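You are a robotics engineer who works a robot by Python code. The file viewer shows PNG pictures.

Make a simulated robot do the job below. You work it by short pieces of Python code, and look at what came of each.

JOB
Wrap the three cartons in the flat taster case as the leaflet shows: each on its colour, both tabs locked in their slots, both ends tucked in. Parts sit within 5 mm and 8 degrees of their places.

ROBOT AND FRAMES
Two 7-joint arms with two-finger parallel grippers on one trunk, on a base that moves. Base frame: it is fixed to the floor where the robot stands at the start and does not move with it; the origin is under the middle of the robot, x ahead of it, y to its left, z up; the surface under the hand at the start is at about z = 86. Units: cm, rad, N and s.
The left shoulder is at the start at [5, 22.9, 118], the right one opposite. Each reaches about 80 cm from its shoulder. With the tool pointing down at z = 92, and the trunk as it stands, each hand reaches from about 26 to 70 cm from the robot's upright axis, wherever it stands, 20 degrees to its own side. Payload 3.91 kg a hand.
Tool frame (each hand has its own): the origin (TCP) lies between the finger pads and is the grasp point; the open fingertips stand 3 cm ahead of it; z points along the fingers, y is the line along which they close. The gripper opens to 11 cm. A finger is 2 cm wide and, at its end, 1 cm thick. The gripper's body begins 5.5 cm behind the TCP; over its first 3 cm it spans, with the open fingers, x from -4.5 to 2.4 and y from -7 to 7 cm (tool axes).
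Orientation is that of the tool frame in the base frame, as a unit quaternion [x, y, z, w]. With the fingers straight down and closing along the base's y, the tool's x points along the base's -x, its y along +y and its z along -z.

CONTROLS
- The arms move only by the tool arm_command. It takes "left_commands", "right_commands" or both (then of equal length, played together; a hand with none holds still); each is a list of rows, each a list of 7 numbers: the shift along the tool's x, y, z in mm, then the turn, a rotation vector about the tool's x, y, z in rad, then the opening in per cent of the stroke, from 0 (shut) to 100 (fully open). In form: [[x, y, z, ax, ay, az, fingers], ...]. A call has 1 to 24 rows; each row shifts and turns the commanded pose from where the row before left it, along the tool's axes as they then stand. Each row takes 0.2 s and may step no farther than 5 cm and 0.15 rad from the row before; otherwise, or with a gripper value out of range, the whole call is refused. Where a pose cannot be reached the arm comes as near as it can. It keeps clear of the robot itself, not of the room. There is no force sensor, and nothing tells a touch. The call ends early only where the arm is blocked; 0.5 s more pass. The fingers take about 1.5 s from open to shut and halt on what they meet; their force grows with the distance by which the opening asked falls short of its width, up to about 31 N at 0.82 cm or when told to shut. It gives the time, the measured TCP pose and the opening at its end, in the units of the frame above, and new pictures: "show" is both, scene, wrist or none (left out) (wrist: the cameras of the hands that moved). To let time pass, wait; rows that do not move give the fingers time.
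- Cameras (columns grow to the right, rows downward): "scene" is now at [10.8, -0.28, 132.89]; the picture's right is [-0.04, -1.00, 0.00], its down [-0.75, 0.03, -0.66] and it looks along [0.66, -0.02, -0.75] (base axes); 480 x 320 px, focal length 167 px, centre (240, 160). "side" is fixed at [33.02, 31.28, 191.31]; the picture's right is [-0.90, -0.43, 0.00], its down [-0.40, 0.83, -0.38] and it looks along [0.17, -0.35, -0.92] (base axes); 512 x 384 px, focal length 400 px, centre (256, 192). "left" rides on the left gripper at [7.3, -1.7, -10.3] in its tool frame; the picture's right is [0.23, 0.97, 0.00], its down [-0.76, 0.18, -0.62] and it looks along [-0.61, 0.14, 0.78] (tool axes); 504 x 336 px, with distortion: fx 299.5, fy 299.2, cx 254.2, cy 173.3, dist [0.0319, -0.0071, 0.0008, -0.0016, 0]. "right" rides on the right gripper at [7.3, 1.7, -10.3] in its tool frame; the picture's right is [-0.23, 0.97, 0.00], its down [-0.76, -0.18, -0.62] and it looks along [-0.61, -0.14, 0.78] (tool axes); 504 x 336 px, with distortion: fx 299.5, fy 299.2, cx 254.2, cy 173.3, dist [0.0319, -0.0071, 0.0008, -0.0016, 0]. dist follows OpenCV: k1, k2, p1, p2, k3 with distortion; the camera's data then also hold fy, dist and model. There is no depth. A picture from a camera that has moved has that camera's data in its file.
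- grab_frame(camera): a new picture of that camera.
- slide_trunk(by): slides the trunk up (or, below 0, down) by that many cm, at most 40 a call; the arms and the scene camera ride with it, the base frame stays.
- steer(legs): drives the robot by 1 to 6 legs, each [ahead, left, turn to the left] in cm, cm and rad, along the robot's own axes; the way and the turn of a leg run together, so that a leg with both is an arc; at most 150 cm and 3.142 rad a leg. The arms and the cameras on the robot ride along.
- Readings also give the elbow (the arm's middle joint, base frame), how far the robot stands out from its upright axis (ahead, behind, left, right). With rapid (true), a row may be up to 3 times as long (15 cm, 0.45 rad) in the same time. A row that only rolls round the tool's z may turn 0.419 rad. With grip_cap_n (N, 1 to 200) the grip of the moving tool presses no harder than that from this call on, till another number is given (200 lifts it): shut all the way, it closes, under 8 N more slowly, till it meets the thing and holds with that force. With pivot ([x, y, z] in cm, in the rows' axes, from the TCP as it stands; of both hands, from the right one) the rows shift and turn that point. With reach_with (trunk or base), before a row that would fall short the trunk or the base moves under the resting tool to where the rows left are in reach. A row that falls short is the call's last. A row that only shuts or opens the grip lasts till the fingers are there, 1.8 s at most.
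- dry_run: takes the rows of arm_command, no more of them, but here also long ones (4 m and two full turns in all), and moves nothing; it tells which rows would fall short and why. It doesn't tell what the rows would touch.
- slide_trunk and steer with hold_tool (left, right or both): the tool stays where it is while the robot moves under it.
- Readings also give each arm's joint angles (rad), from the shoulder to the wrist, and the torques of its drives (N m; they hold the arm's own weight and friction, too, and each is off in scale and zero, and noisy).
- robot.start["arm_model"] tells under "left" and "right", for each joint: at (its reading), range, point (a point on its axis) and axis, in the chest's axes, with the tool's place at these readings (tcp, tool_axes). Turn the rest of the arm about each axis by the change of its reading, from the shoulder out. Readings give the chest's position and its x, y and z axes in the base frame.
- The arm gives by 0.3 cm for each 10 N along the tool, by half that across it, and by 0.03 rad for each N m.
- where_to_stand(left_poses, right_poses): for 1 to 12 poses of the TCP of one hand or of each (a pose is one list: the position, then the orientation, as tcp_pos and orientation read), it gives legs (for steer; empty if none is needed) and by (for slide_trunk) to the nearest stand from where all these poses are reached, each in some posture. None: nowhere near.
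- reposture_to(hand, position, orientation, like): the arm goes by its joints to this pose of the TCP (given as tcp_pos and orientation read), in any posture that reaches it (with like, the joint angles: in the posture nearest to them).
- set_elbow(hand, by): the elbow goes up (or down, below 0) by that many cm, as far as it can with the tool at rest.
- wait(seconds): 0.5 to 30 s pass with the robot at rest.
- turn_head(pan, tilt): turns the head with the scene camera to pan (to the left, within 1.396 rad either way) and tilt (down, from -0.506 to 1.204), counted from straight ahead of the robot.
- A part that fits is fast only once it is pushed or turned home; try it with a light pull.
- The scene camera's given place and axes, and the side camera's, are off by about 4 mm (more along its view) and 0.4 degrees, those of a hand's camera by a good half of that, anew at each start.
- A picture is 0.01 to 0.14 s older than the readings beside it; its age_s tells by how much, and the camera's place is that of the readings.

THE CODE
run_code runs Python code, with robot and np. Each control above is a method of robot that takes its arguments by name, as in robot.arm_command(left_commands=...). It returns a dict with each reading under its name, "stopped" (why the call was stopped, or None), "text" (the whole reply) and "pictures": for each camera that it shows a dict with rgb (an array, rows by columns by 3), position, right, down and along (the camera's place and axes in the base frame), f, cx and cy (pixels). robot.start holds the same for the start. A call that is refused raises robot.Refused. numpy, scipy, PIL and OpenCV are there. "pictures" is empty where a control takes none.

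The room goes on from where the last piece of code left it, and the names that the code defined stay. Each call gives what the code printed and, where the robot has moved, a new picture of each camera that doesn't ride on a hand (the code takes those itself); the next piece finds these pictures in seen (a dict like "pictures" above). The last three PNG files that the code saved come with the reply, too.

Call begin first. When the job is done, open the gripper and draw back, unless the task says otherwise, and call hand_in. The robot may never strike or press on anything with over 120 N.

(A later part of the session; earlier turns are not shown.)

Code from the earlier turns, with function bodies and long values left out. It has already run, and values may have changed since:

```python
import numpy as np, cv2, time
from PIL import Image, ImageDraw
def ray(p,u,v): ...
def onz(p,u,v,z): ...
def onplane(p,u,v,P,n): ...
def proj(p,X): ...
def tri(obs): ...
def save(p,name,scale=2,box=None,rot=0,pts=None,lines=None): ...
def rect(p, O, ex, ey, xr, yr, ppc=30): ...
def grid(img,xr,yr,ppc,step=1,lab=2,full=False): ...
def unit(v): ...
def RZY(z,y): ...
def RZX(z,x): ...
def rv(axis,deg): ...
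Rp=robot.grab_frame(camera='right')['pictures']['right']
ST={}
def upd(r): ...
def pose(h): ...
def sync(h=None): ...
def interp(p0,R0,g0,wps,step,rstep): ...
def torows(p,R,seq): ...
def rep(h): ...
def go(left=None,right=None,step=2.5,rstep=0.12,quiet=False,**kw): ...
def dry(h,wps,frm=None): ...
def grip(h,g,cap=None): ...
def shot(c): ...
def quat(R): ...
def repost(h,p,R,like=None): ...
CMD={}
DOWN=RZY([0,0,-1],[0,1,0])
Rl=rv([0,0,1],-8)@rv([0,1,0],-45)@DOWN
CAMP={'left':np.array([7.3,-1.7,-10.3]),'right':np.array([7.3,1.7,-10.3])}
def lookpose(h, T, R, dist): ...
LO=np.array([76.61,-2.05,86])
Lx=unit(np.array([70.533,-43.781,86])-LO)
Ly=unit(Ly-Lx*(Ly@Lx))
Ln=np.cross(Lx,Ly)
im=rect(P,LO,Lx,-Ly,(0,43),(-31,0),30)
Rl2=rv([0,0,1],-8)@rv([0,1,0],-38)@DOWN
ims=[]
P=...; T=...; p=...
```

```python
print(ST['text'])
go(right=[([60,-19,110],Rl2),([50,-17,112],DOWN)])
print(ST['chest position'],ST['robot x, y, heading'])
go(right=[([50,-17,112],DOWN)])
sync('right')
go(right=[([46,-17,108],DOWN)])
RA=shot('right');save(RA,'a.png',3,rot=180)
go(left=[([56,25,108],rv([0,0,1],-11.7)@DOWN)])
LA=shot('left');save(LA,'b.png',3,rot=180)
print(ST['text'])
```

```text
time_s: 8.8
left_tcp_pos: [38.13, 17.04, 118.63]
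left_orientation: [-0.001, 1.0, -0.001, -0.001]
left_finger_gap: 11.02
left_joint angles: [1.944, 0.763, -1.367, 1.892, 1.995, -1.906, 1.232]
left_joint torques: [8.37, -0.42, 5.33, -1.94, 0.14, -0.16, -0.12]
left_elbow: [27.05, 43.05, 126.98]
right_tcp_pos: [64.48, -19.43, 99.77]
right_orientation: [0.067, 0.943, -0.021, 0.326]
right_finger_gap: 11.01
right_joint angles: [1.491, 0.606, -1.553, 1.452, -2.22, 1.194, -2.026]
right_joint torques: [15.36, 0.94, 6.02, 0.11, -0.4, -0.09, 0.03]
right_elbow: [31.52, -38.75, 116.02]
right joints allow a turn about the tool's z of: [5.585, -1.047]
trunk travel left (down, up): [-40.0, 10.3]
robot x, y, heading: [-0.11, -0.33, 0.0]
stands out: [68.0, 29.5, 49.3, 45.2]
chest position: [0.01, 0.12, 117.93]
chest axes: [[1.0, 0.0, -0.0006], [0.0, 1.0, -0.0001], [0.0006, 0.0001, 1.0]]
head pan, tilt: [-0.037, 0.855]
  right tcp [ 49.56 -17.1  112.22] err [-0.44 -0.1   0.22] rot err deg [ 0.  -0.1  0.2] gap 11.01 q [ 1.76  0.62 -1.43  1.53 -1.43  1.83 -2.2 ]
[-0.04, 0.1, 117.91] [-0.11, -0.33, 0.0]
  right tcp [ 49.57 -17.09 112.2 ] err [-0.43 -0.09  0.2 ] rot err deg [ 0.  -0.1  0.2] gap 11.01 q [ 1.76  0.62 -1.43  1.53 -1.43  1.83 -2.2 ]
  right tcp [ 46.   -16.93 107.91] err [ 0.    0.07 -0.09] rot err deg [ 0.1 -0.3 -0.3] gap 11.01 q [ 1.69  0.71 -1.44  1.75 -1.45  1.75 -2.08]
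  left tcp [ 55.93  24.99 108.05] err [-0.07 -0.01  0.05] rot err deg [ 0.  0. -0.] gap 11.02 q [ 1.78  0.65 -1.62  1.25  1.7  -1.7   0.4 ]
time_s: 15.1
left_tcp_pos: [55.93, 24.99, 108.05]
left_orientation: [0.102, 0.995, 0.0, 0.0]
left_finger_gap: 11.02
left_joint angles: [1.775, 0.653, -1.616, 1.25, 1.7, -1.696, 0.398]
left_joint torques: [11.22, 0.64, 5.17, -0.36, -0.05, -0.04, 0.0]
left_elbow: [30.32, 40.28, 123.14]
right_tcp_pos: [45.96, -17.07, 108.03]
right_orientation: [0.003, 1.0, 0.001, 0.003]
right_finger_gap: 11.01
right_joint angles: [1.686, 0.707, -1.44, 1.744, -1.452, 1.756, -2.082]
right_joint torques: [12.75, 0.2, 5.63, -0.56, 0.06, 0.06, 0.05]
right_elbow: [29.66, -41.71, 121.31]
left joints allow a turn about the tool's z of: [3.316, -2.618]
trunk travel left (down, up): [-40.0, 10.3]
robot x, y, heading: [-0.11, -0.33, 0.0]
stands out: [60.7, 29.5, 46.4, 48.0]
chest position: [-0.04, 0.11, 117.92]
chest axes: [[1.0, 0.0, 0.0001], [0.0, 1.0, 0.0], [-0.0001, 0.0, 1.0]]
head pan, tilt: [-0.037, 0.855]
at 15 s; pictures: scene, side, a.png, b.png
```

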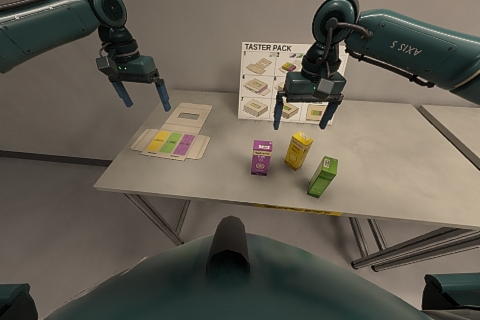

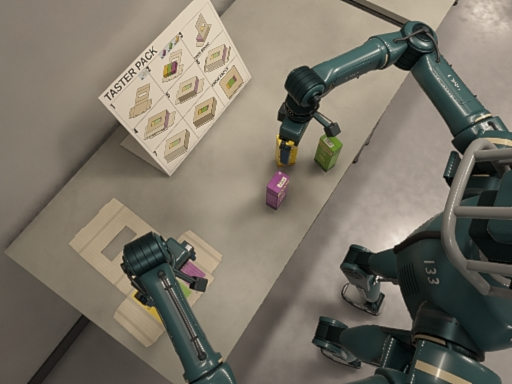

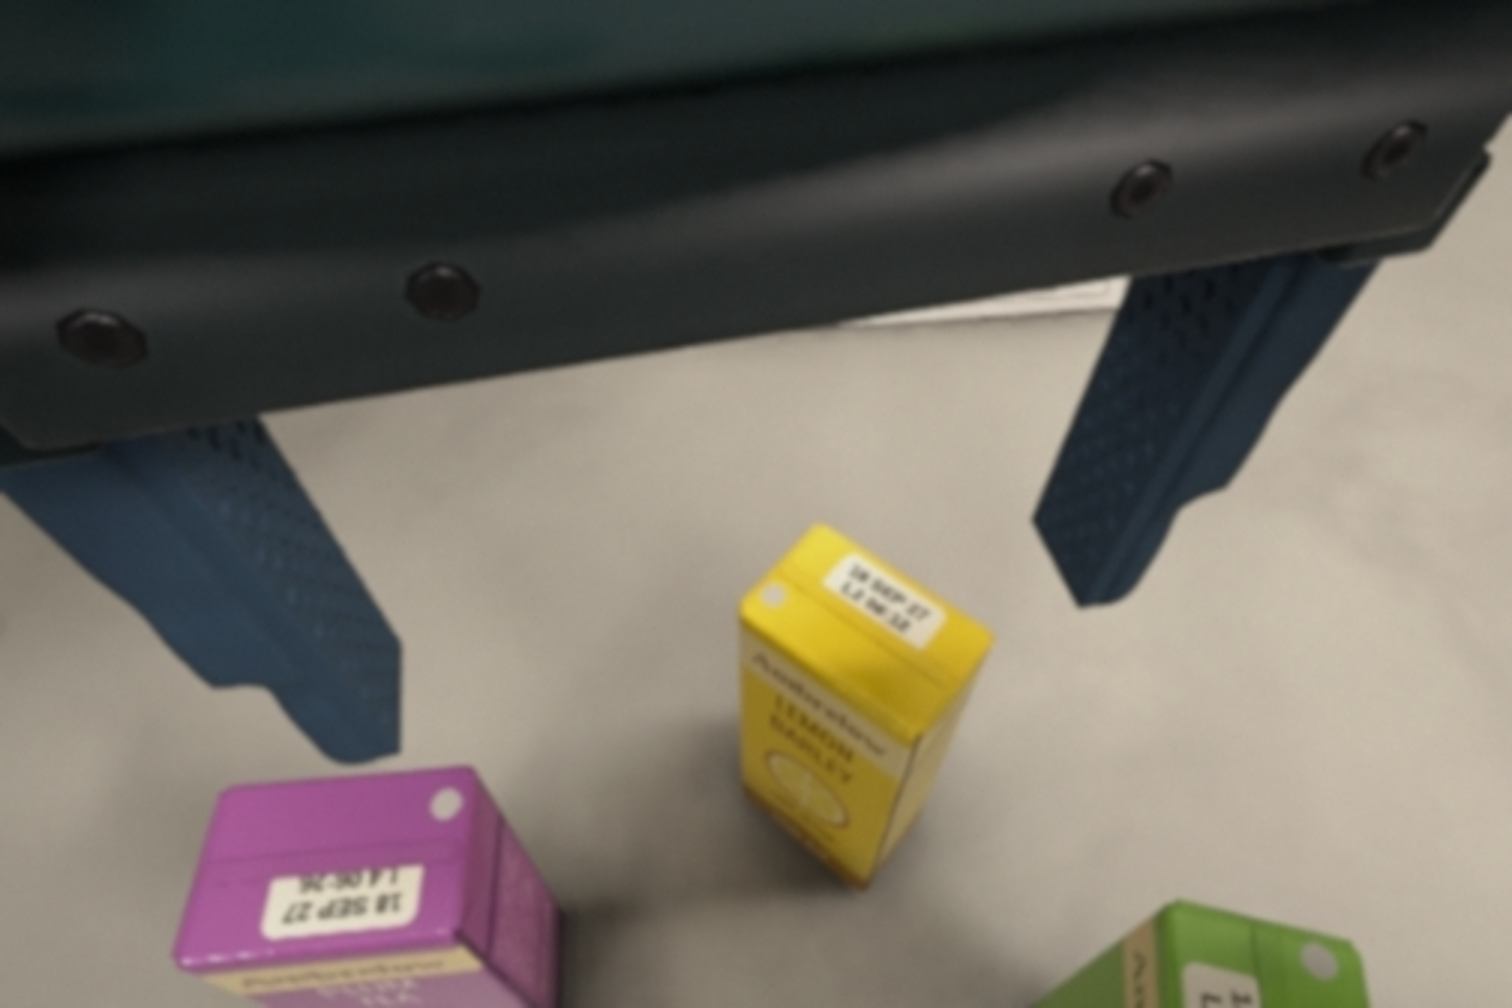

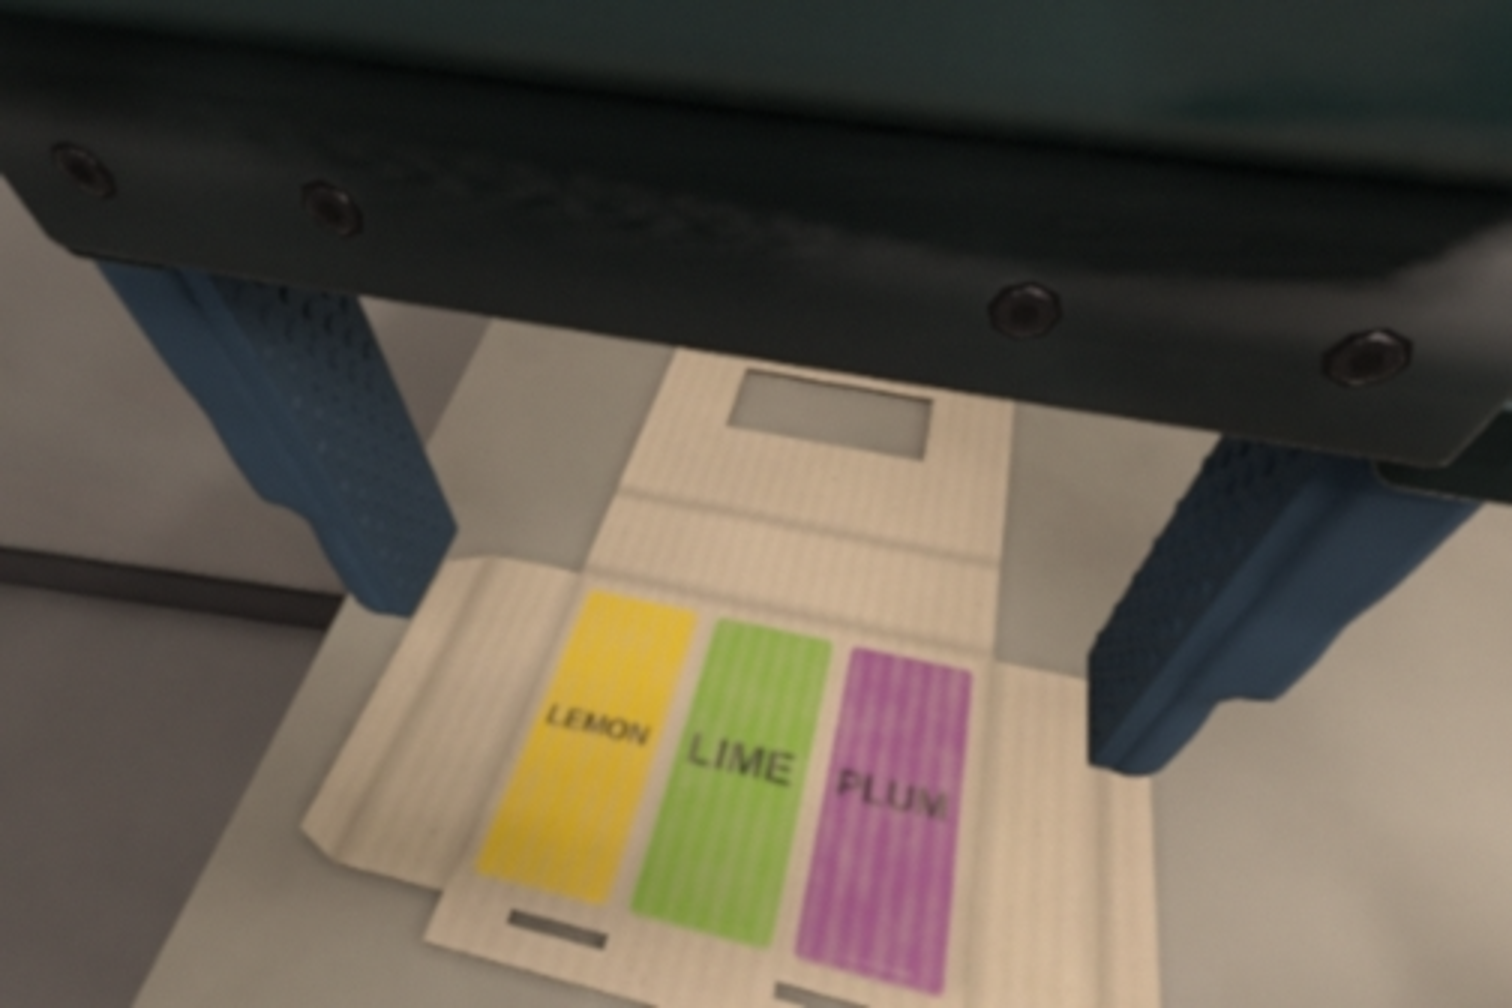

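```python
def tshot(h):
    r=robot.grab_frame(camera=h);p=r['pictures'][h]
    return p
Rc=rv([0,0,1],-11.7)
views=[]
for T,R,dist in [([58.5,25.5,86.3],Rc@rv([0,1,0],15)@DOWN,27),([66,24,86.3],Rc@rv([0,1,0],5)@DOWN,30),([79,21.5,86.3],Rc@rv([0,1,0],-15)@DOWN,30)]:
    p=lookpose('left',T,R,dist);print(p);dry('left',[(p,R)])
```

```text
[ 57.965  24.311 100.888]
every row is in reach
[ 61.923  23.208 103.419]
every row is in reach
[ 69.415  21.848 101.076]
every row is in reach
at 15 s; pictures: scene, side
```

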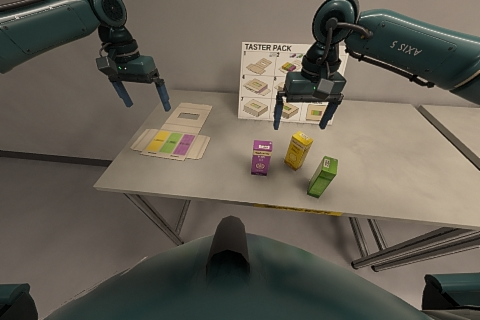

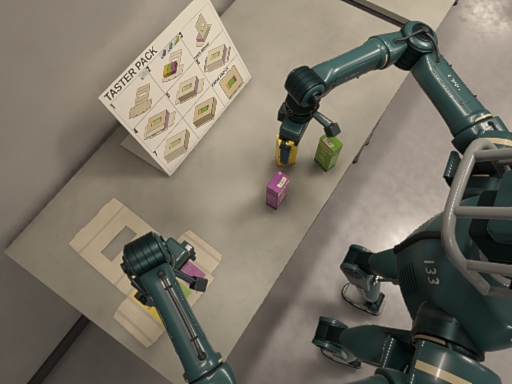

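```python
views=[LA]
for T,R,dist in [([57,25.5,86.3],Rc@rv([0,1,0],12)@DOWN,28),([66,24,86.3],Rc@rv([0,1,0],5)@DOWN,30),([80,21.5,86.3],Rc@rv([0,1,0],-15)@DOWN,30)]:
    p=lookpose('left',T,R,dist);go(left=[(p,R)])
    views.append(shot('left'))
# case frame: a = away from robot, b = to the left
ea=Rc@[1,0,0];eb=Rc@[0,1,0];ez=np.array([0,0,1.])
O=np.array([53.05,26.83,86.3])
def top(P,z,ar,br,ppc=35,O_=None):
    o=(O if O_ is None else O_).copy();o[2]=z
    img=rect(P,o,-eb,-ea,br,(-ar[1],-ar[0]),ppc)
    return grid(img,br,(-ar[1],-ar[0]),ppc)
top(views[1],86.3,(-3,22),(-17,17)).save('a.png')
top(views[2],86.3,(2,30),(-17,17)).save('b.png')
top(views[3],86.3,(12,40),(-17,17)).save('c.png')
```

```text
left tcp [ 55.5   24.49 101.9 ] err [0.023 0.086 0.078] rot err deg [-0.1 -0.2  0.1] gap 11.02 q [ 1.66  0.54 -1.66  1.08  1.73 -1.76  0.33]
  left tcp [ 62.09  23.08 103.58] err [ 0.167 -0.128  0.161] rot err deg [-0.   0.1  0.2] gap 11.02 q [ 1.66  0.33 -1.63  0.67  1.66 -1.7   0.14]
  left tcp [ 70.41  21.52 101.11] err [-0.005 -0.328  0.034] rot err deg [-0.1 -0.  -0.1] gap 11.02 q [ 1.58  0.19 -1.56  0.39  1.56 -1.33 -0.  ]
at 18 s; pictures: scene, side, a.png, b.png, c.png
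```

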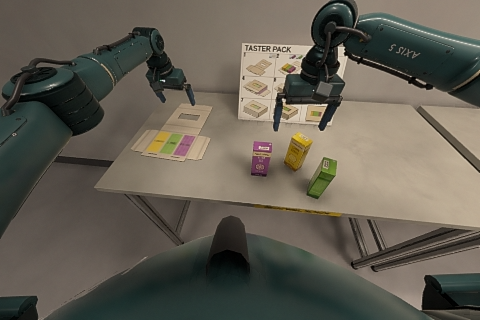

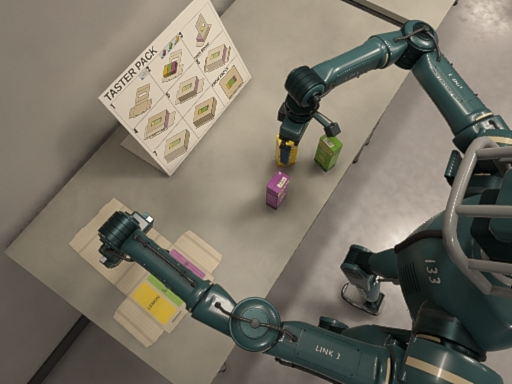

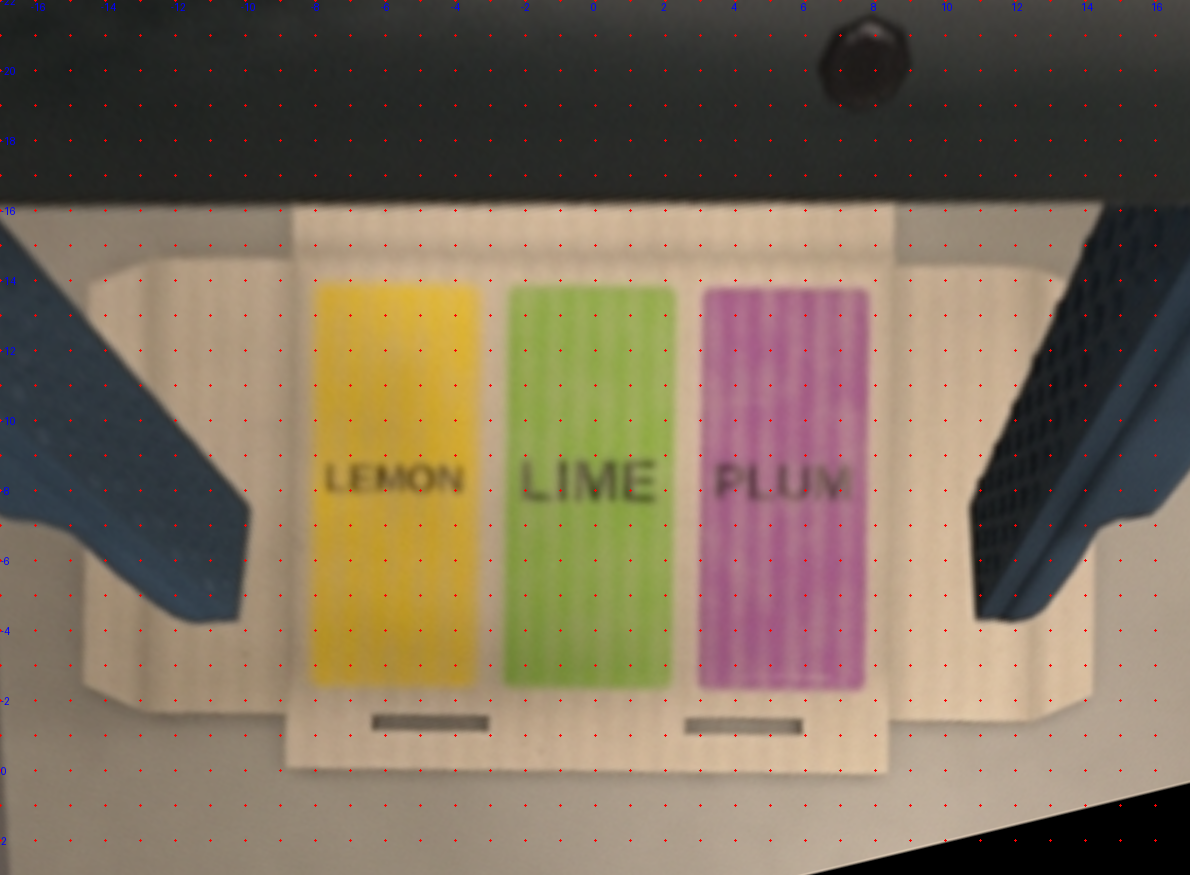

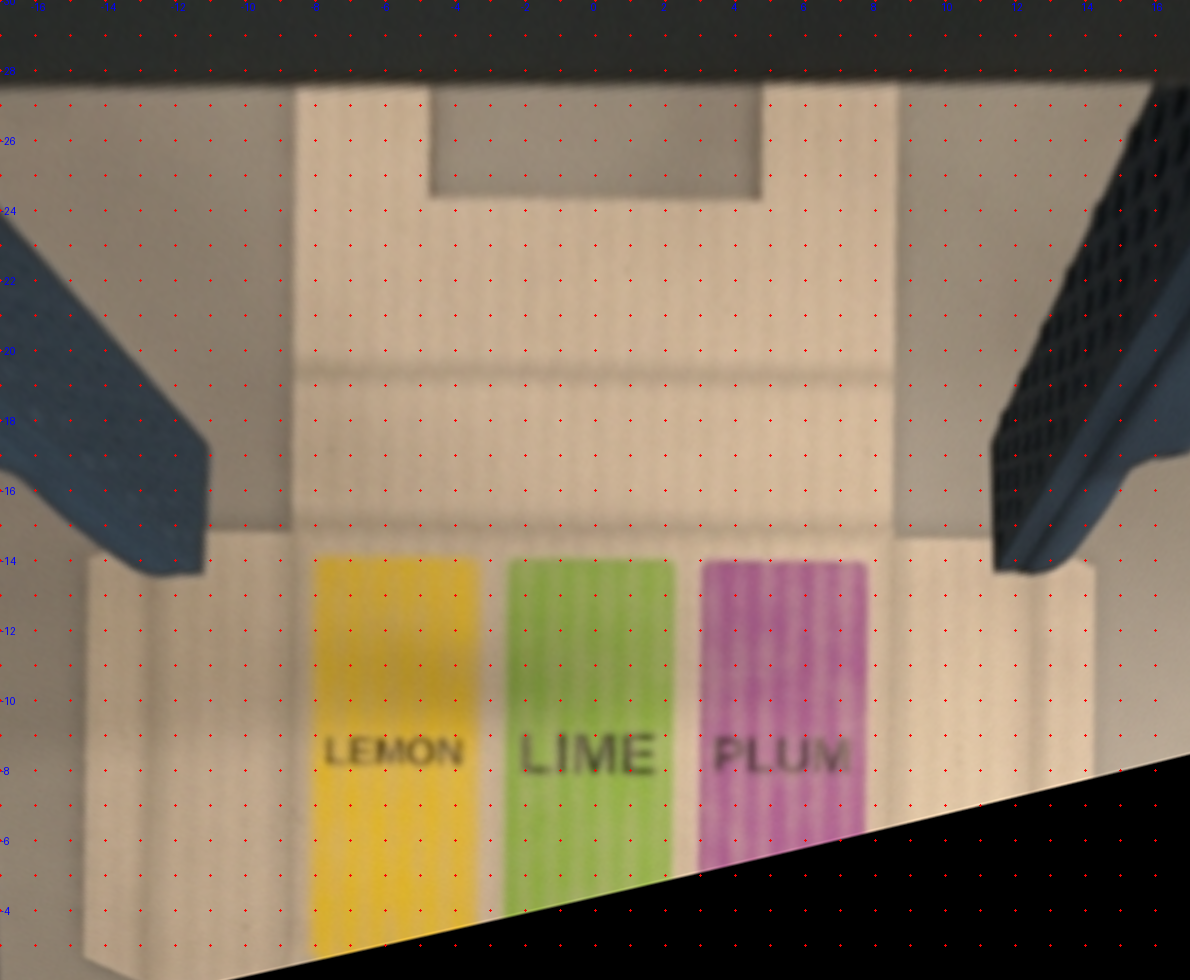

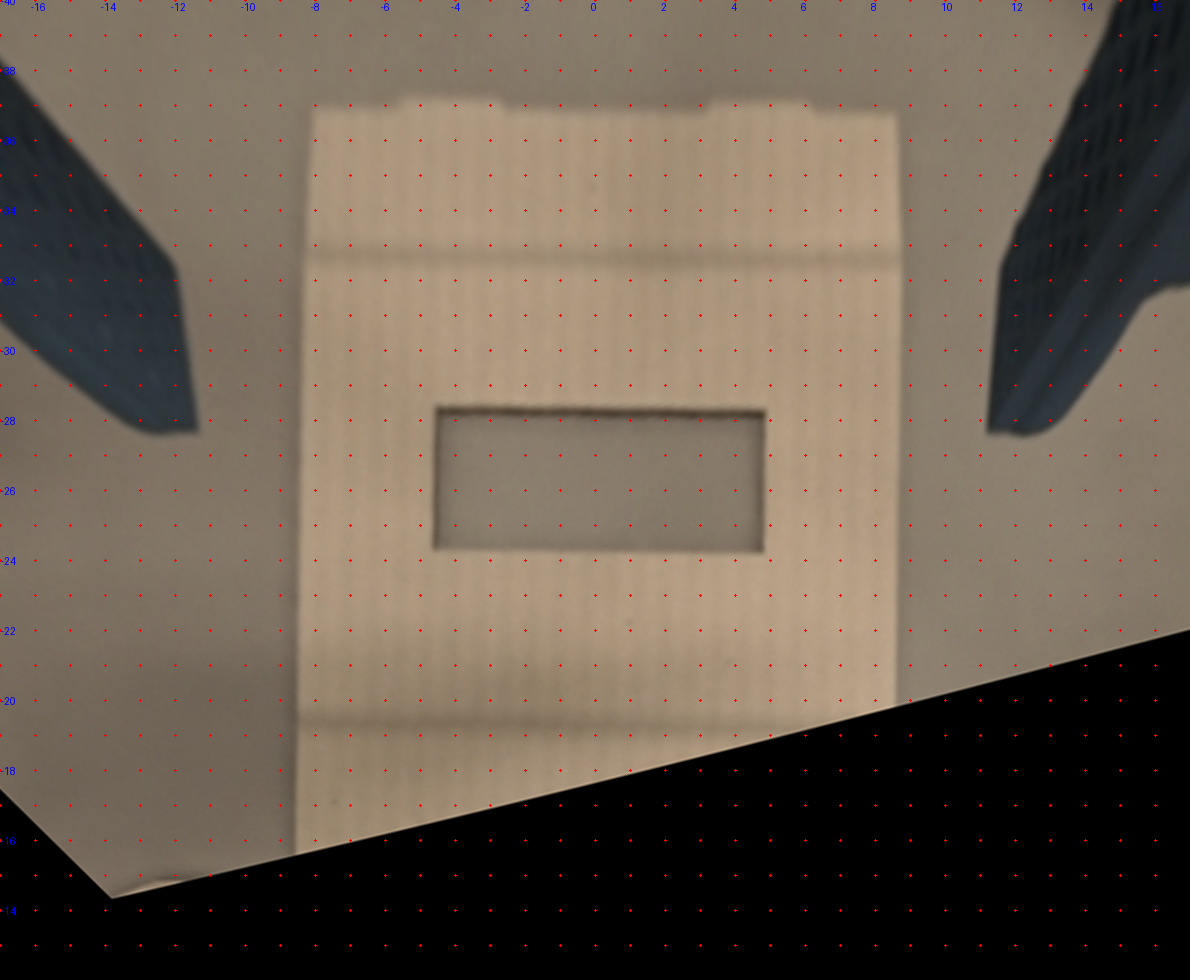

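```python
R=Rc@rv([0,1,0],-45)@DOWN
p=np.array([50,24,92.]);print(p+R@CAMP['left'])
R2=rv([0,0,1],45)@rv([0,1,0],-45)@DOWN
p2=np.array([58,9,92.]);print(p2+R2@CAMP['left'])
dry('left',[([55,24,101],R),(p,R)])
dry('right',[([55,-5,108],R2),([66,4,104],R2),([66,4,93],R2)])
S=shot('side')
for n,(u,v) in dict(pb=(828,628),pbl=(798,612),yb=(832,500),yb2=(886,490),gb=(978,515),gb2=(943,478)).items(): print(n,onz(S,u/3,v/3,86))
```

```text
[37.469 24.859 94.121]
[50.402 -1.002 94.121]
every row is in reach
right hand would fall short: row 3 (row 3: joint 7 at its end (1 is at the shoulder); short by 1.2 cm and 0.0 rad; another posture of the arm reaches the last pose; with reach_with the robot looks for a place from which the rows are in reach)
pb [44.614 -5.873 86.   ]
pbl [47.813 -6.11  86.   ]
yb [ 49.768 -18.122  86.   ]
yb2 [ 45.454 -21.395  86.   ]
gb [ 36.331 -22.765  86.   ]
gb2 [ 40.927 -25.022  86.   ]
at 18 s; pictures: scene, side
```

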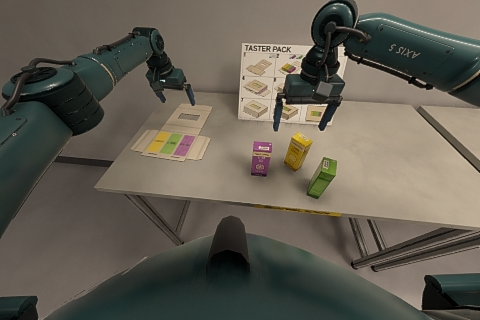

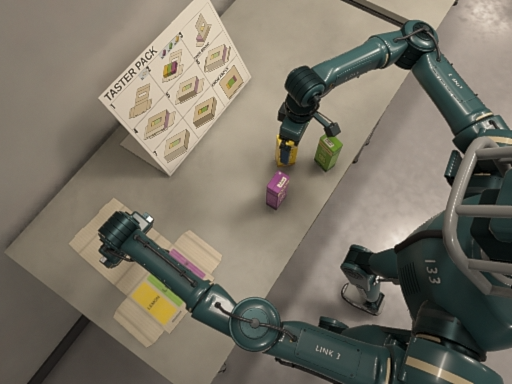

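```python
R=Rc@rv([0,1,0],-45)@DOWN
go(left=[([55,24,101],R),([48,25,91.5],R)])
P=shot('left');views.append(P);save(P,'a.png',3,rot=180)
go(left=[([53,17,91.5],R)])
P=shot('left');views.append(P);save(P,'b.png',3,rot=180)
```

```text
left tcp [47.98 24.94 91.65] err [-0.02 -0.06  0.15] rot err deg [-0.1 -0.  -0.3] gap 11.02 q [ 1.34  1.18 -1.79  2.13  0.48 -0.81  1.23]
  left tcp [52.88 16.96 91.41] err [-0.12 -0.04 -0.09] rot err deg [-0.2  0.1 -0.2] gap 11.02 q [ 1.35  0.86 -1.75  1.95  0.52 -0.94  1.3 ]
at 22 s; pictures: scene, side, a.png, b.png
```

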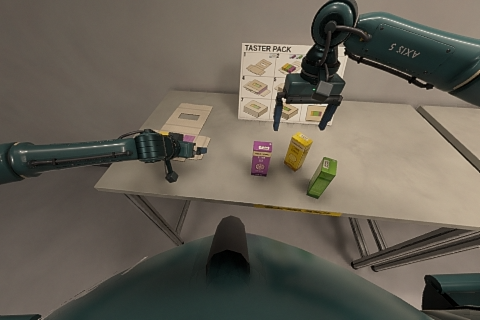

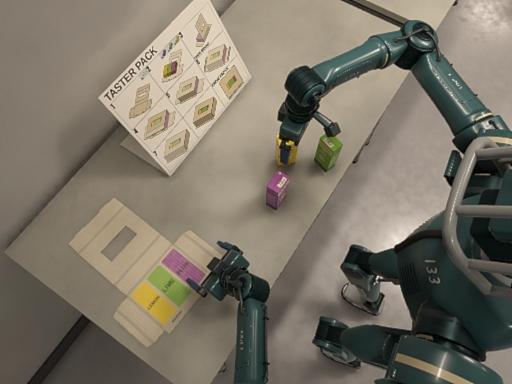

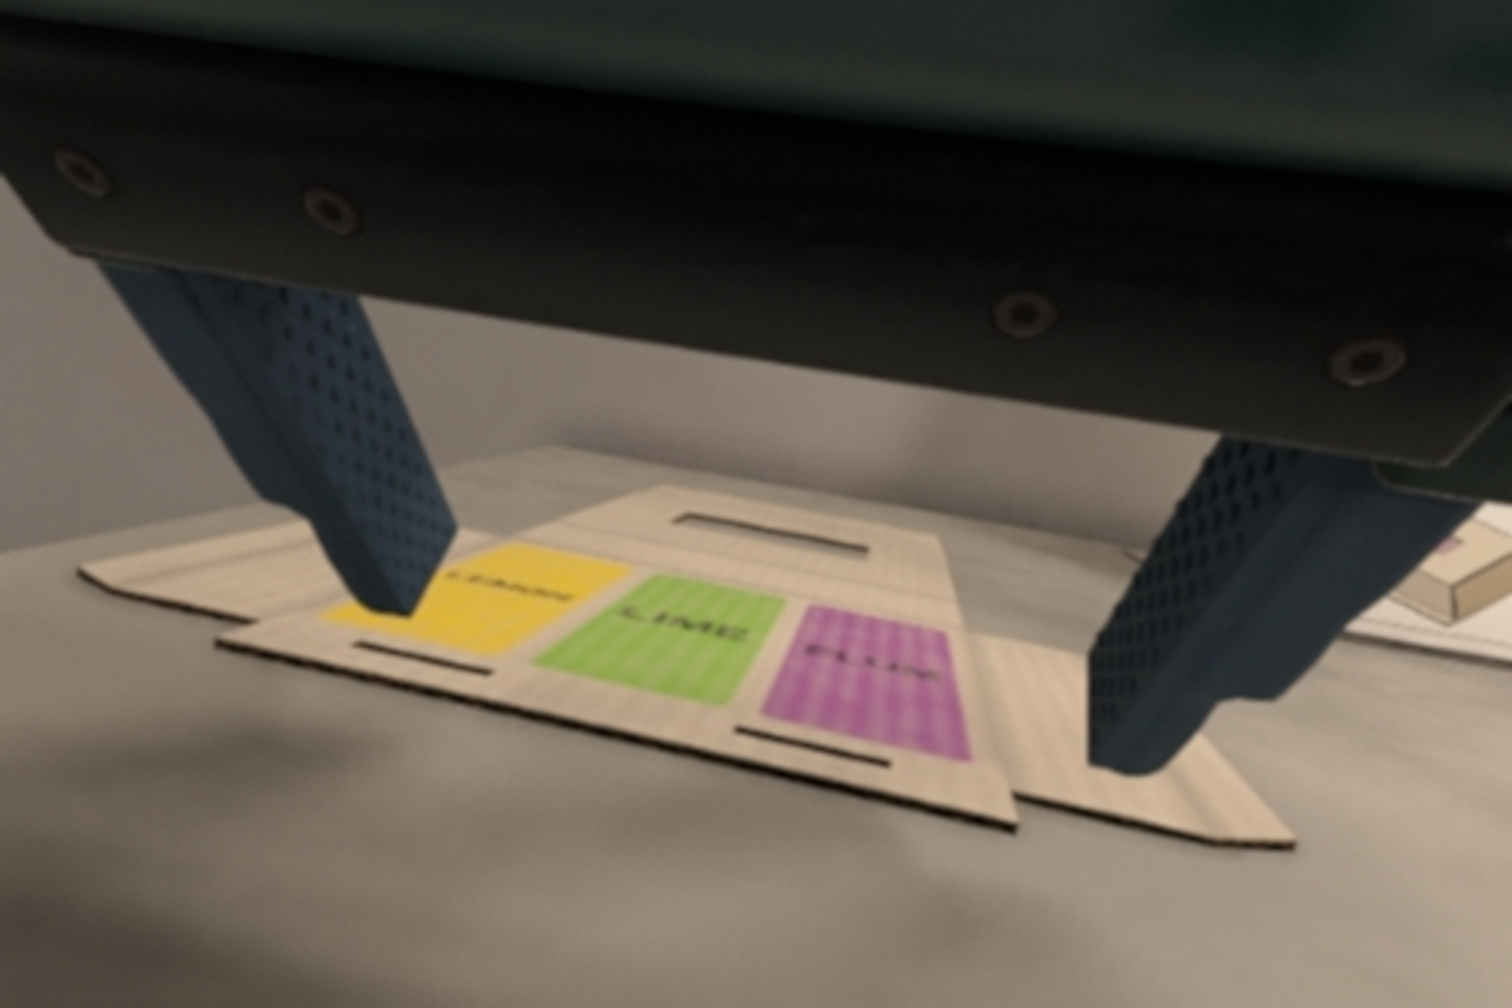

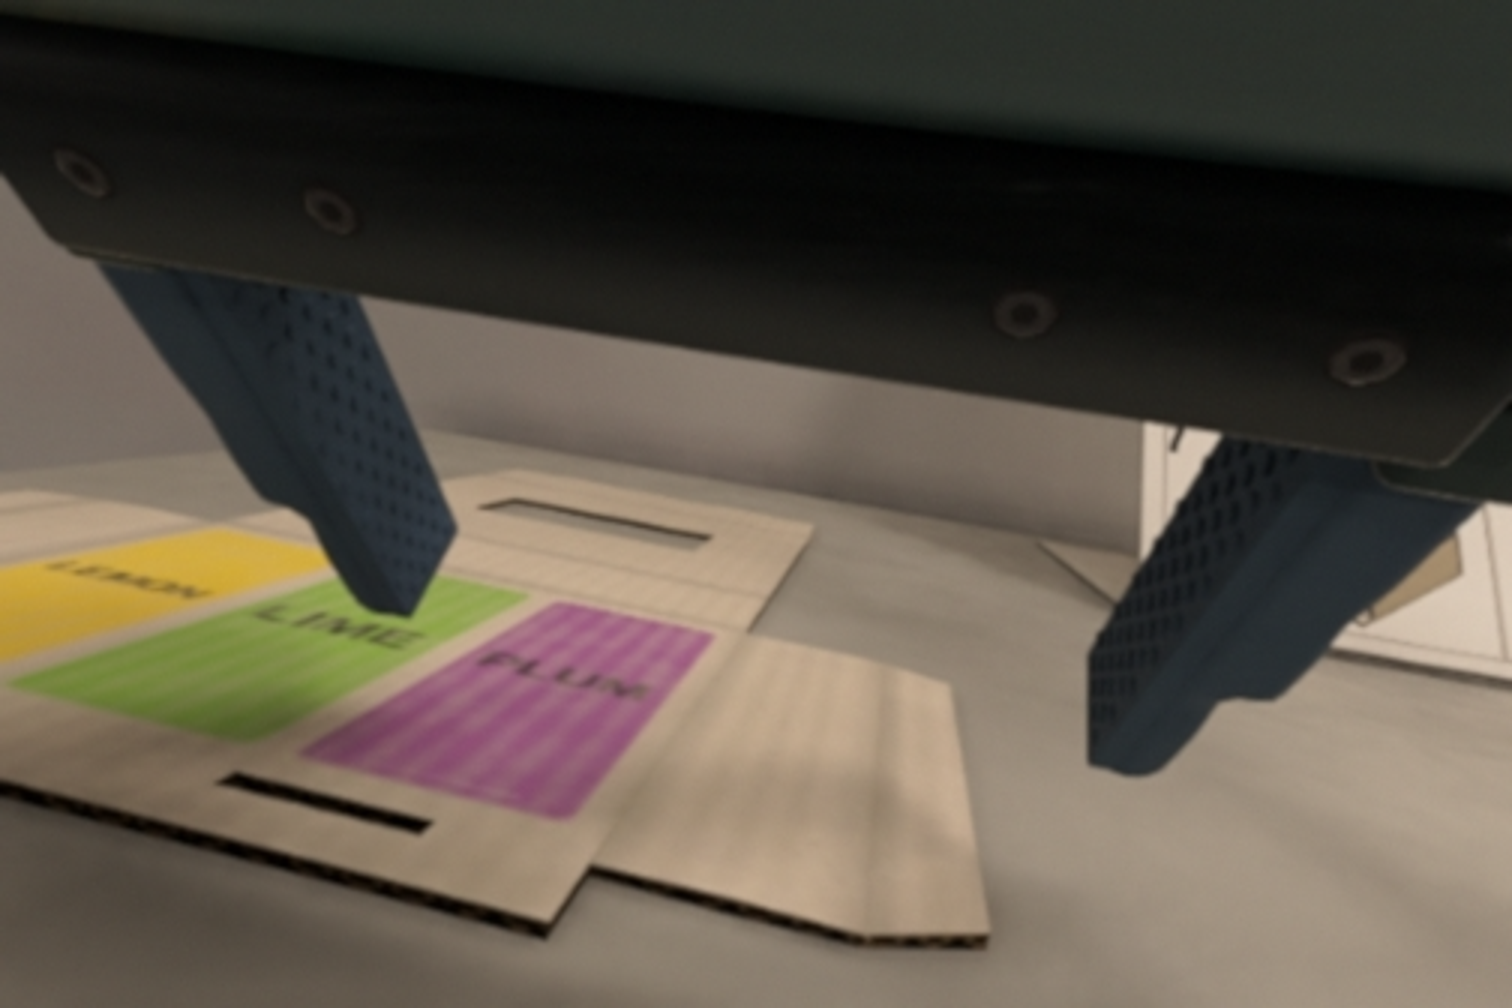

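```python
def uv3(x,y,s=3): return 504-x/s-0.5,336-y/s-0.5
p,R=pose('left');P=views[-1]
print('cam in tool',R.T@(P['position']-p),R.T@P['along'],R.T@P['right'])
for (x,y),c in [((457,527),(-1,5.51,3)),((412,615),(1,5.51,3)),((1089,652),(-1,-5.51,3)),((1090,762),(1,-5.51,3))]:
    print(np.round(uv3(x,y),1),proj(P,p+R@c)[0], R.T@(onplane(P,*uv3(x,y),p+R@c,R[:,1])-p))
p,R=pose('right');P=shot('right')
for (x,y),c in [((401,640),(-1,5.51,3)),((400,750),(1,5.51,3)),((1033,518),(-1,-5.51,3)),((1081,606),(1,-5.51,3))]:
    print(np.round(uv3(x,y),1),proj(P,p+R@c)[0], R.T@(onplane(P,*uv3(x,y),p+R@c,R[:,1])-p))
def fromtop(P,x,y,ar,br,ppc=35,z=86.3):
    o=O.copy();o[2]=z
    X=o-eb*(br[0]+x/ppc)-ea*(-ar[1]+y/ppc);return (P,*proj(P,X)[0])
v1=lambda x,y:fromtop(views[1],x,y,(-3,22),(-17,17))
v2=lambda x,y:fromtop(views[2],x,y,(2,30),(-17,17))
v3=lambda x,y:fromtop(views[3],x,y,(12,40),(-17,17))
v0=lambda x,y:(views[0],*uv3(x,y));v4=lambda x,y:(views[4],*uv3(x,y));v5=lambda x,y:(views[5],*uv3(x,y))
def cs(X): return np.array([(X-O)@ea,(X-O)@eb,X[2]])
feat=dict(fl=[v1(286,767),v0(424,939),v4(215,640)],fr=[v1(887,773),v4(1018,825),v5(550,923)],
 nr=[v1(889,719),v4(1013,792),v5(591,865)],nl=[v1(286,714),v0(443,889),v4(256,621)],
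 tr=[v1(1092,697),v4(1295,841),v5(988,934)],tl=[v1(84,684),v0(301,827),v4(79,568)],
 br=[v1(895,266),v2(894,537),v0(996,661),v5(749,632)],
 wnl=[v2(430,197),v3(434,549),v0(728,425)],wnr=[v2(762,199),v3(764,552),v0(924,460)],
 wfl=[v3(435,407),v0(746,368),v4(683,512),v5(514,497)],wfr=[v3(766,410),v0(933,398),v4(869,546),v5(712,534)],
 lidr=[v3(902,260),v5(812,524),v4(940,536)])
for k,o in feat.items():
    X,e=tri(o);print(k,cs(X),e)
```

```text
cam in tool [  7.237  -1.897 -10.282] [-0.607  0.144  0.782] [ 0.23   0.973 -0.001]
[351.2 159.8] [351.101 160.793] [-0.966  5.51   3.041]
[366.2 130.5] [368.008 129.784] [0.879 5.51  3.127]
[140.5 118.2] [144.365 119.414] [-0.575 -5.51   2.354]
[140.2  81.5] [144.539  80.929] [ 1.245 -5.51   2.33 ]
[369.8 122.2] [362.298 124.059] [-0.202  5.51   1.786]
[370.2  85.5] [362.163  85.962] [1.524 5.51  1.812]
[159.2 162.8] [155.037 163.947] [-1.266 -5.51   3.45 ]
[143.2 133.5] [137.941 133.002] [ 0.702 -5.51   3.435]
fl [ 0.171  8.841 86.135] [[-1.0, 0.7], [-0.6, -0.2], [2.5, 0.7]]
fr [-0.061 -8.41  86.187] [[-0.6, 0.1], [0.1, -0.3], [1.0, 0.3]]
nr [ 1.469 -8.478 86.168] [[-0.7, -0.2], [0.9, -0.1], [-0.0, 0.4]]
nl [ 1.682  8.92  86.128] [[-0.1, 0.7], [-0.4, -0.5], [0.9, 0.2]]
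tr [  2.111 -14.201  86.255] [[0.2, 0.3], [-1.1, -0.3], [0.8, 0.3]]
tl [ 2.535 14.596 86.164] [[-1.2, 0.3], [-0.9, 0.2], [2.9, 0.9]]
br [14.594 -8.619 86.155] [[-0.3, 0.9], [-0.4, -1.3], [-0.2, 0.6], [1.0, -0.4]]
wnl [24.829  4.875 85.633] [[-0.2, -0.3], [0.2, 0.5], [-0.0, -0.0]]
wnr [24.504 -4.786 85.959] [[0.1, -0.4], [0.7, 0.6], [-0.5, 0.1]]
wfl [28.558  4.77  86.062] [[1.1, 0.1], [-0.5, 0.2], [-0.5, 0.1], [0.3, -0.3]]
wfr [28.366 -4.821 86.204] [[0.7, 0.1], [-0.8, -0.2], [0.7, 0.4], [-0.4, -0.3]]
lidr [32.032 -8.683 86.867] [[-0.4, 0.3], [1.1, -0.4], [-0.8, 0.2]]
at 22 s; pictures: none, as the robot has not moved
```

```python
go(left=[([50,20,100],None),([45,12,108],DOWN)],right=[([54,-30,108],DOWN)])
cal={'left':[],'right':[]}
for g in (100,60,25,0):
    go(left=[(None,None,g)],right=[(None,None,g)],quiet=True)
    for h in cal: cal[h].append((shot(h),pose(h),ST[h+'_finger_gap']))
print([c[2] for c in cal['left']],[c[2] for c in cal['right']])
for h,n in(('left','a.png'),('right','b.png')):
    W=Image.new('RGB',(1400,1000))
    for i,(P,ps,gap) in enumerate(cal[h][1:]):
        im=Image.fromarray(P['rgb']).crop((160,70,360,190)).resize((700,420),Image.BICUBIC)
        W.paste(im,((i%2)*700,(i//2)*420))
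    W.crop((0,0,1400,840)).save(n)
```

```text
  left tcp [ 44.76  11.89 108.16] err [-0.24 -0.11  0.16] rot err deg [ 0.1 -0.2  0. ] gap 11.02 q [ 1.78  0.59 -1.55  1.75  1.76 -1.67  1.17]
  right tcp [ 53.95 -29.93 107.96] err [-0.05  0.07 -0.04] rot err deg [ 0.1 -0.2 -0.3] gap 11.01 q [ 1.67  0.8  -1.45  1.35 -1.55  1.77 -2.58]
[11.02, 6.63, 2.75, 0.0] [11.01, 6.64, 2.75, 0.01]
at 28 s; pictures: scene, side, a.png, b.png
```

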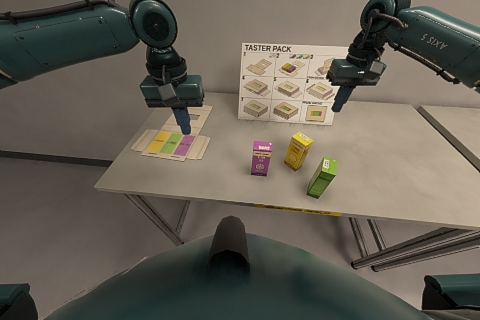

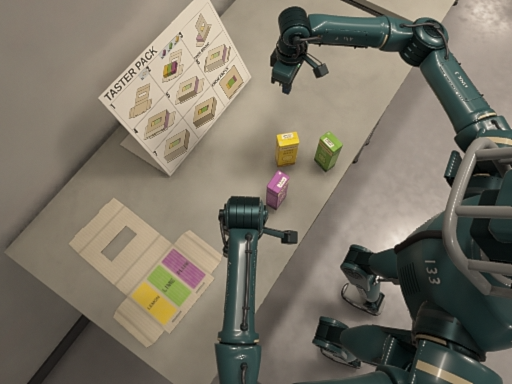

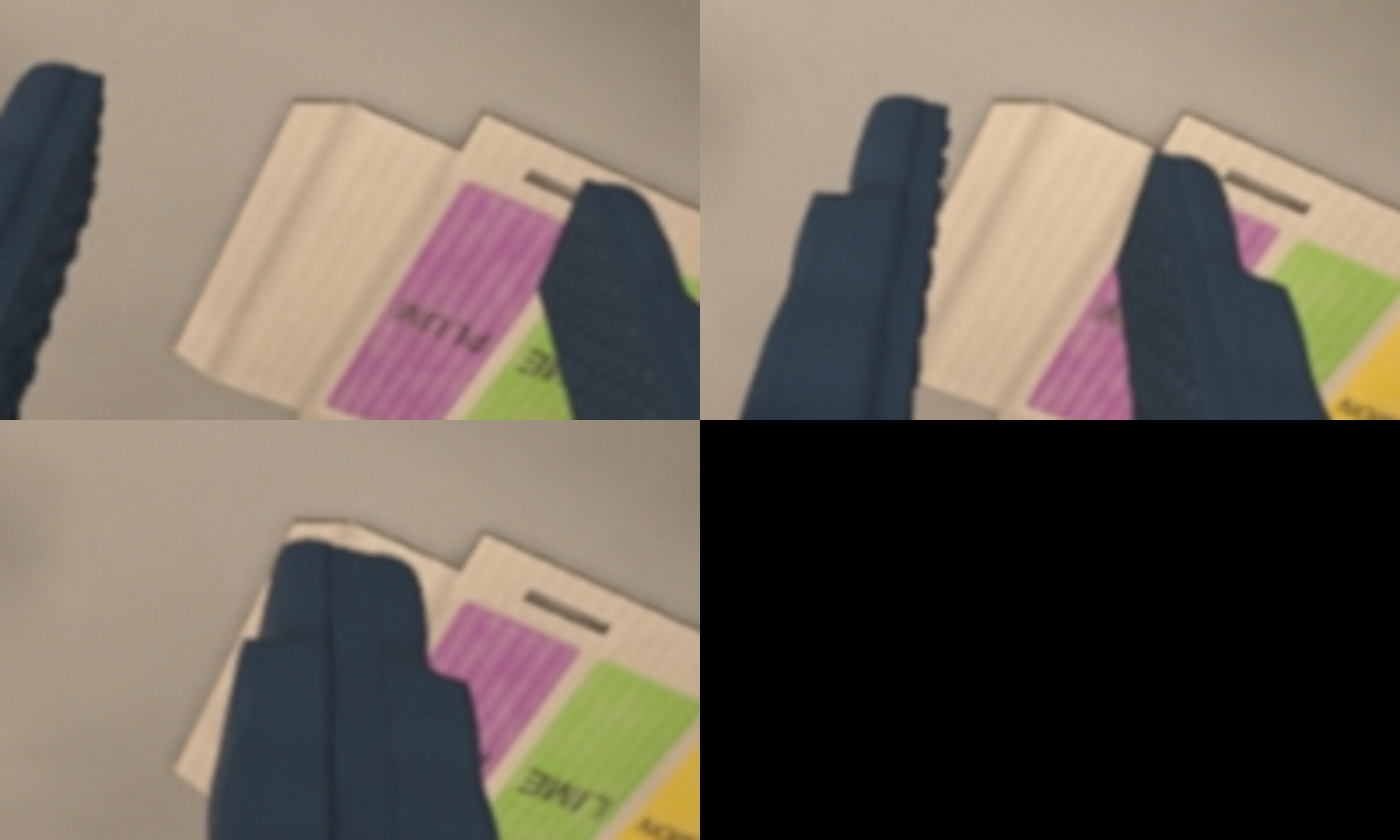

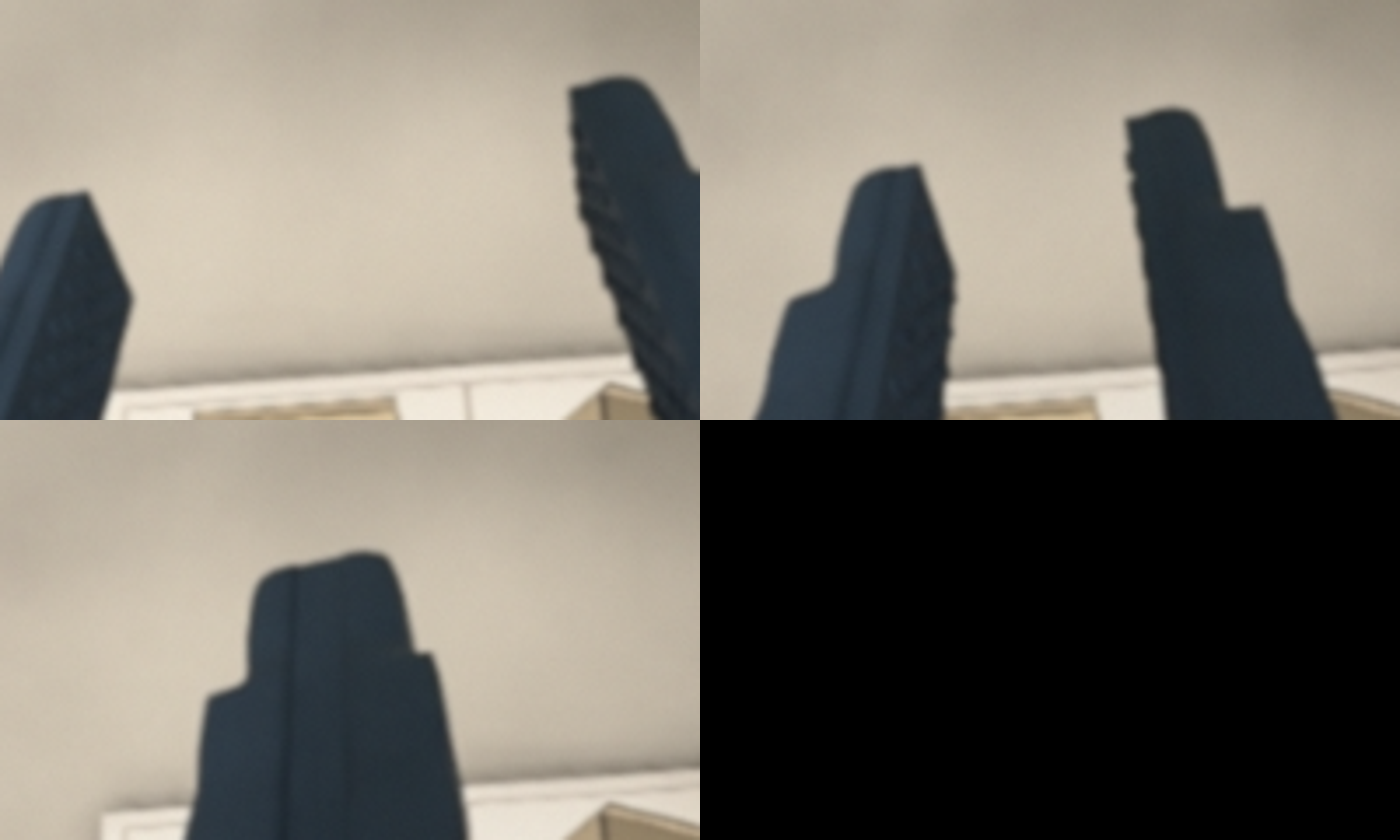

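```python
for h in cal:
    for P,(p,R),gap in cal[h]:
        print(h,p,P['position'],R.T@(P['position']-p),R.T@P['along'])
r=robot.grab_frame(camera='left');print(r.keys());print(r['text'])
print(CMD['left'][0]+CMD['left'][1]@CAMP['left'],CMD['right'][0]+CMD['right'][1]@CAMP['right'])
```

```text
left [ 44.74  11.87 108.17] [ 37.53  10.1  118.35] [  7.149  -1.75  -10.227] [-0.606  0.139  0.783]
left [ 44.74  11.87 108.17] [ 37.53  10.11 118.35] [  7.149  -1.74  -10.227] [-0.606  0.139  0.783]
left [ 44.74  11.87 108.17] [ 37.53  10.11 118.35] [  7.149  -1.74  -10.227] [-0.606  0.14   0.783]
left [ 44.74  11.87 108.17] [ 37.53  10.11 118.35] [  7.149  -1.74  -10.227] [-0.606  0.139  0.783]
right [ 53.95 -29.94 107.95] [ 46.56 -28.05 118.24] [  7.36    1.866 -10.316] [-0.607 -0.145  0.782]
right [ 53.95 -29.94 107.95] [ 46.56 -28.05 118.24] [  7.36    1.866 -10.316] [-0.607 -0.145  0.782]
right [ 53.95 -29.94 107.95] [ 46.56 -28.05 118.24] [  7.36    1.866 -10.316] [-0.607 -0.145  0.782]
right [ 53.95 -29.94 107.95] [ 46.56 -28.05 118.24] [  7.36    1.866 -10.316] [-0.607 -0.145  0.782]
dict_keys(['stopped', 'text', 'taken', 'pictures'])
taken
[ 37.7  10.3 118.3] [ 46.7 -28.3 118.3]
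at 28 s; pictures: none, as the robot has not moved
```

```python
a=lambda x,y:(Rp,x/2-.5,y/2-.5);b=lambda x,y:(RA,*uv3(x,y))
pts=dict(yl=[a(507,412),b(741,606)],yf=[a(472,449),b(820,522)],yr=[a(401,408),b(995,633)],yn=[a(437,373),b(917,738)],yb=[a(453,262),b(865,886)],
 pfl=[a(713,360),b(221,789)],pfr=[a(612,365),b(472,765)],pnl=[a(718,306),b(173,962)],pnr=[a(610,308),b(457,932)],
 gfl=[a(341,326),b(1172,899)])
Q={}
for k,o in pts.items():
    Q[k],e=tri(o);print(k,Q[k],e)
for k,(x,y) in dict(gnr=(272,222),gnl=(352,236),gfl=(341,326)).items(): print(k,onz(*a(x,y),98))
print('gfr',onz(*b(1355,940),98))
for k,(x,y) in dict(gnr=(335,130),gnl=(389,143),pnr=(588,210),pnl=(667,203)).items(): print(k,onz(*a(x,y),85.9))
go(left=[(None,None,100)],right=[(None,None,100)],quiet=True)
go(right=[([40,-22,113],rv([0,1,0],10)@DOWN)])
RB=shot('right');save(RB,'a.png',3,rot=180)
```

```text
yl [ 50.994 -17.916  97.18 ] [[-0.5, -0.0], [0.9, 0.0]]
yf [ 52.026 -20.357  98.839] [[-0.3, 0.0], [0.6, -0.1]]
yr [ 47.969 -23.613  98.522] [[-0.6, 0.2], [1.0, -0.3]]
yn [ 45.909 -20.8    98.434] [[-1.0, 0.2], [1.7, -0.3]]
yb [ 46.088 -20.882  85.838] [[-0.9, 0.1], [1.4, -0.1]]
pfl [48.481 -5.592 98.395] [[-0.6, -0.4], [1.2, 0.5]]
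pfr [ 47.686 -11.005  98.331] [[0.0, -0.0], [0.0, -0.0]]
pnl [45.117 -5.105 98.148] [[0.2, 0.1], [-0.3, -0.1]]
pnr [ 44.454 -10.483  97.511] [[1.0, 0.3], [-1.8, -0.5]]
gfl [ 41.486 -24.568  98.619] [[-0.5, 0.2], [1.0, -0.3]]
gnr [ 35.434 -25.507  98.   ]
gnl [ 36.971 -22.145  98.   ]
gfl [ 41.868 -24.815  98.   ]
gfr [ 40.081 -28.059  98.   ]
gnr [ 35.285 -25.169  85.9  ]
gnl [ 36.812 -22.177  85.9  ]
pnr [ 44.276 -10.541  85.9  ]
pnl [45.016 -5.241 85.9  ]
  right tcp [ 39.85 -22.04 112.87] err [-0.15 -0.04 -0.13] rot err deg [-0.4 -0.4 -0.4] gap 10.99 q [ 1.9   0.87 -1.57  1.83 -1.15  1.86 -2.11]
at 32 s; pictures: scene, side, a.png
```

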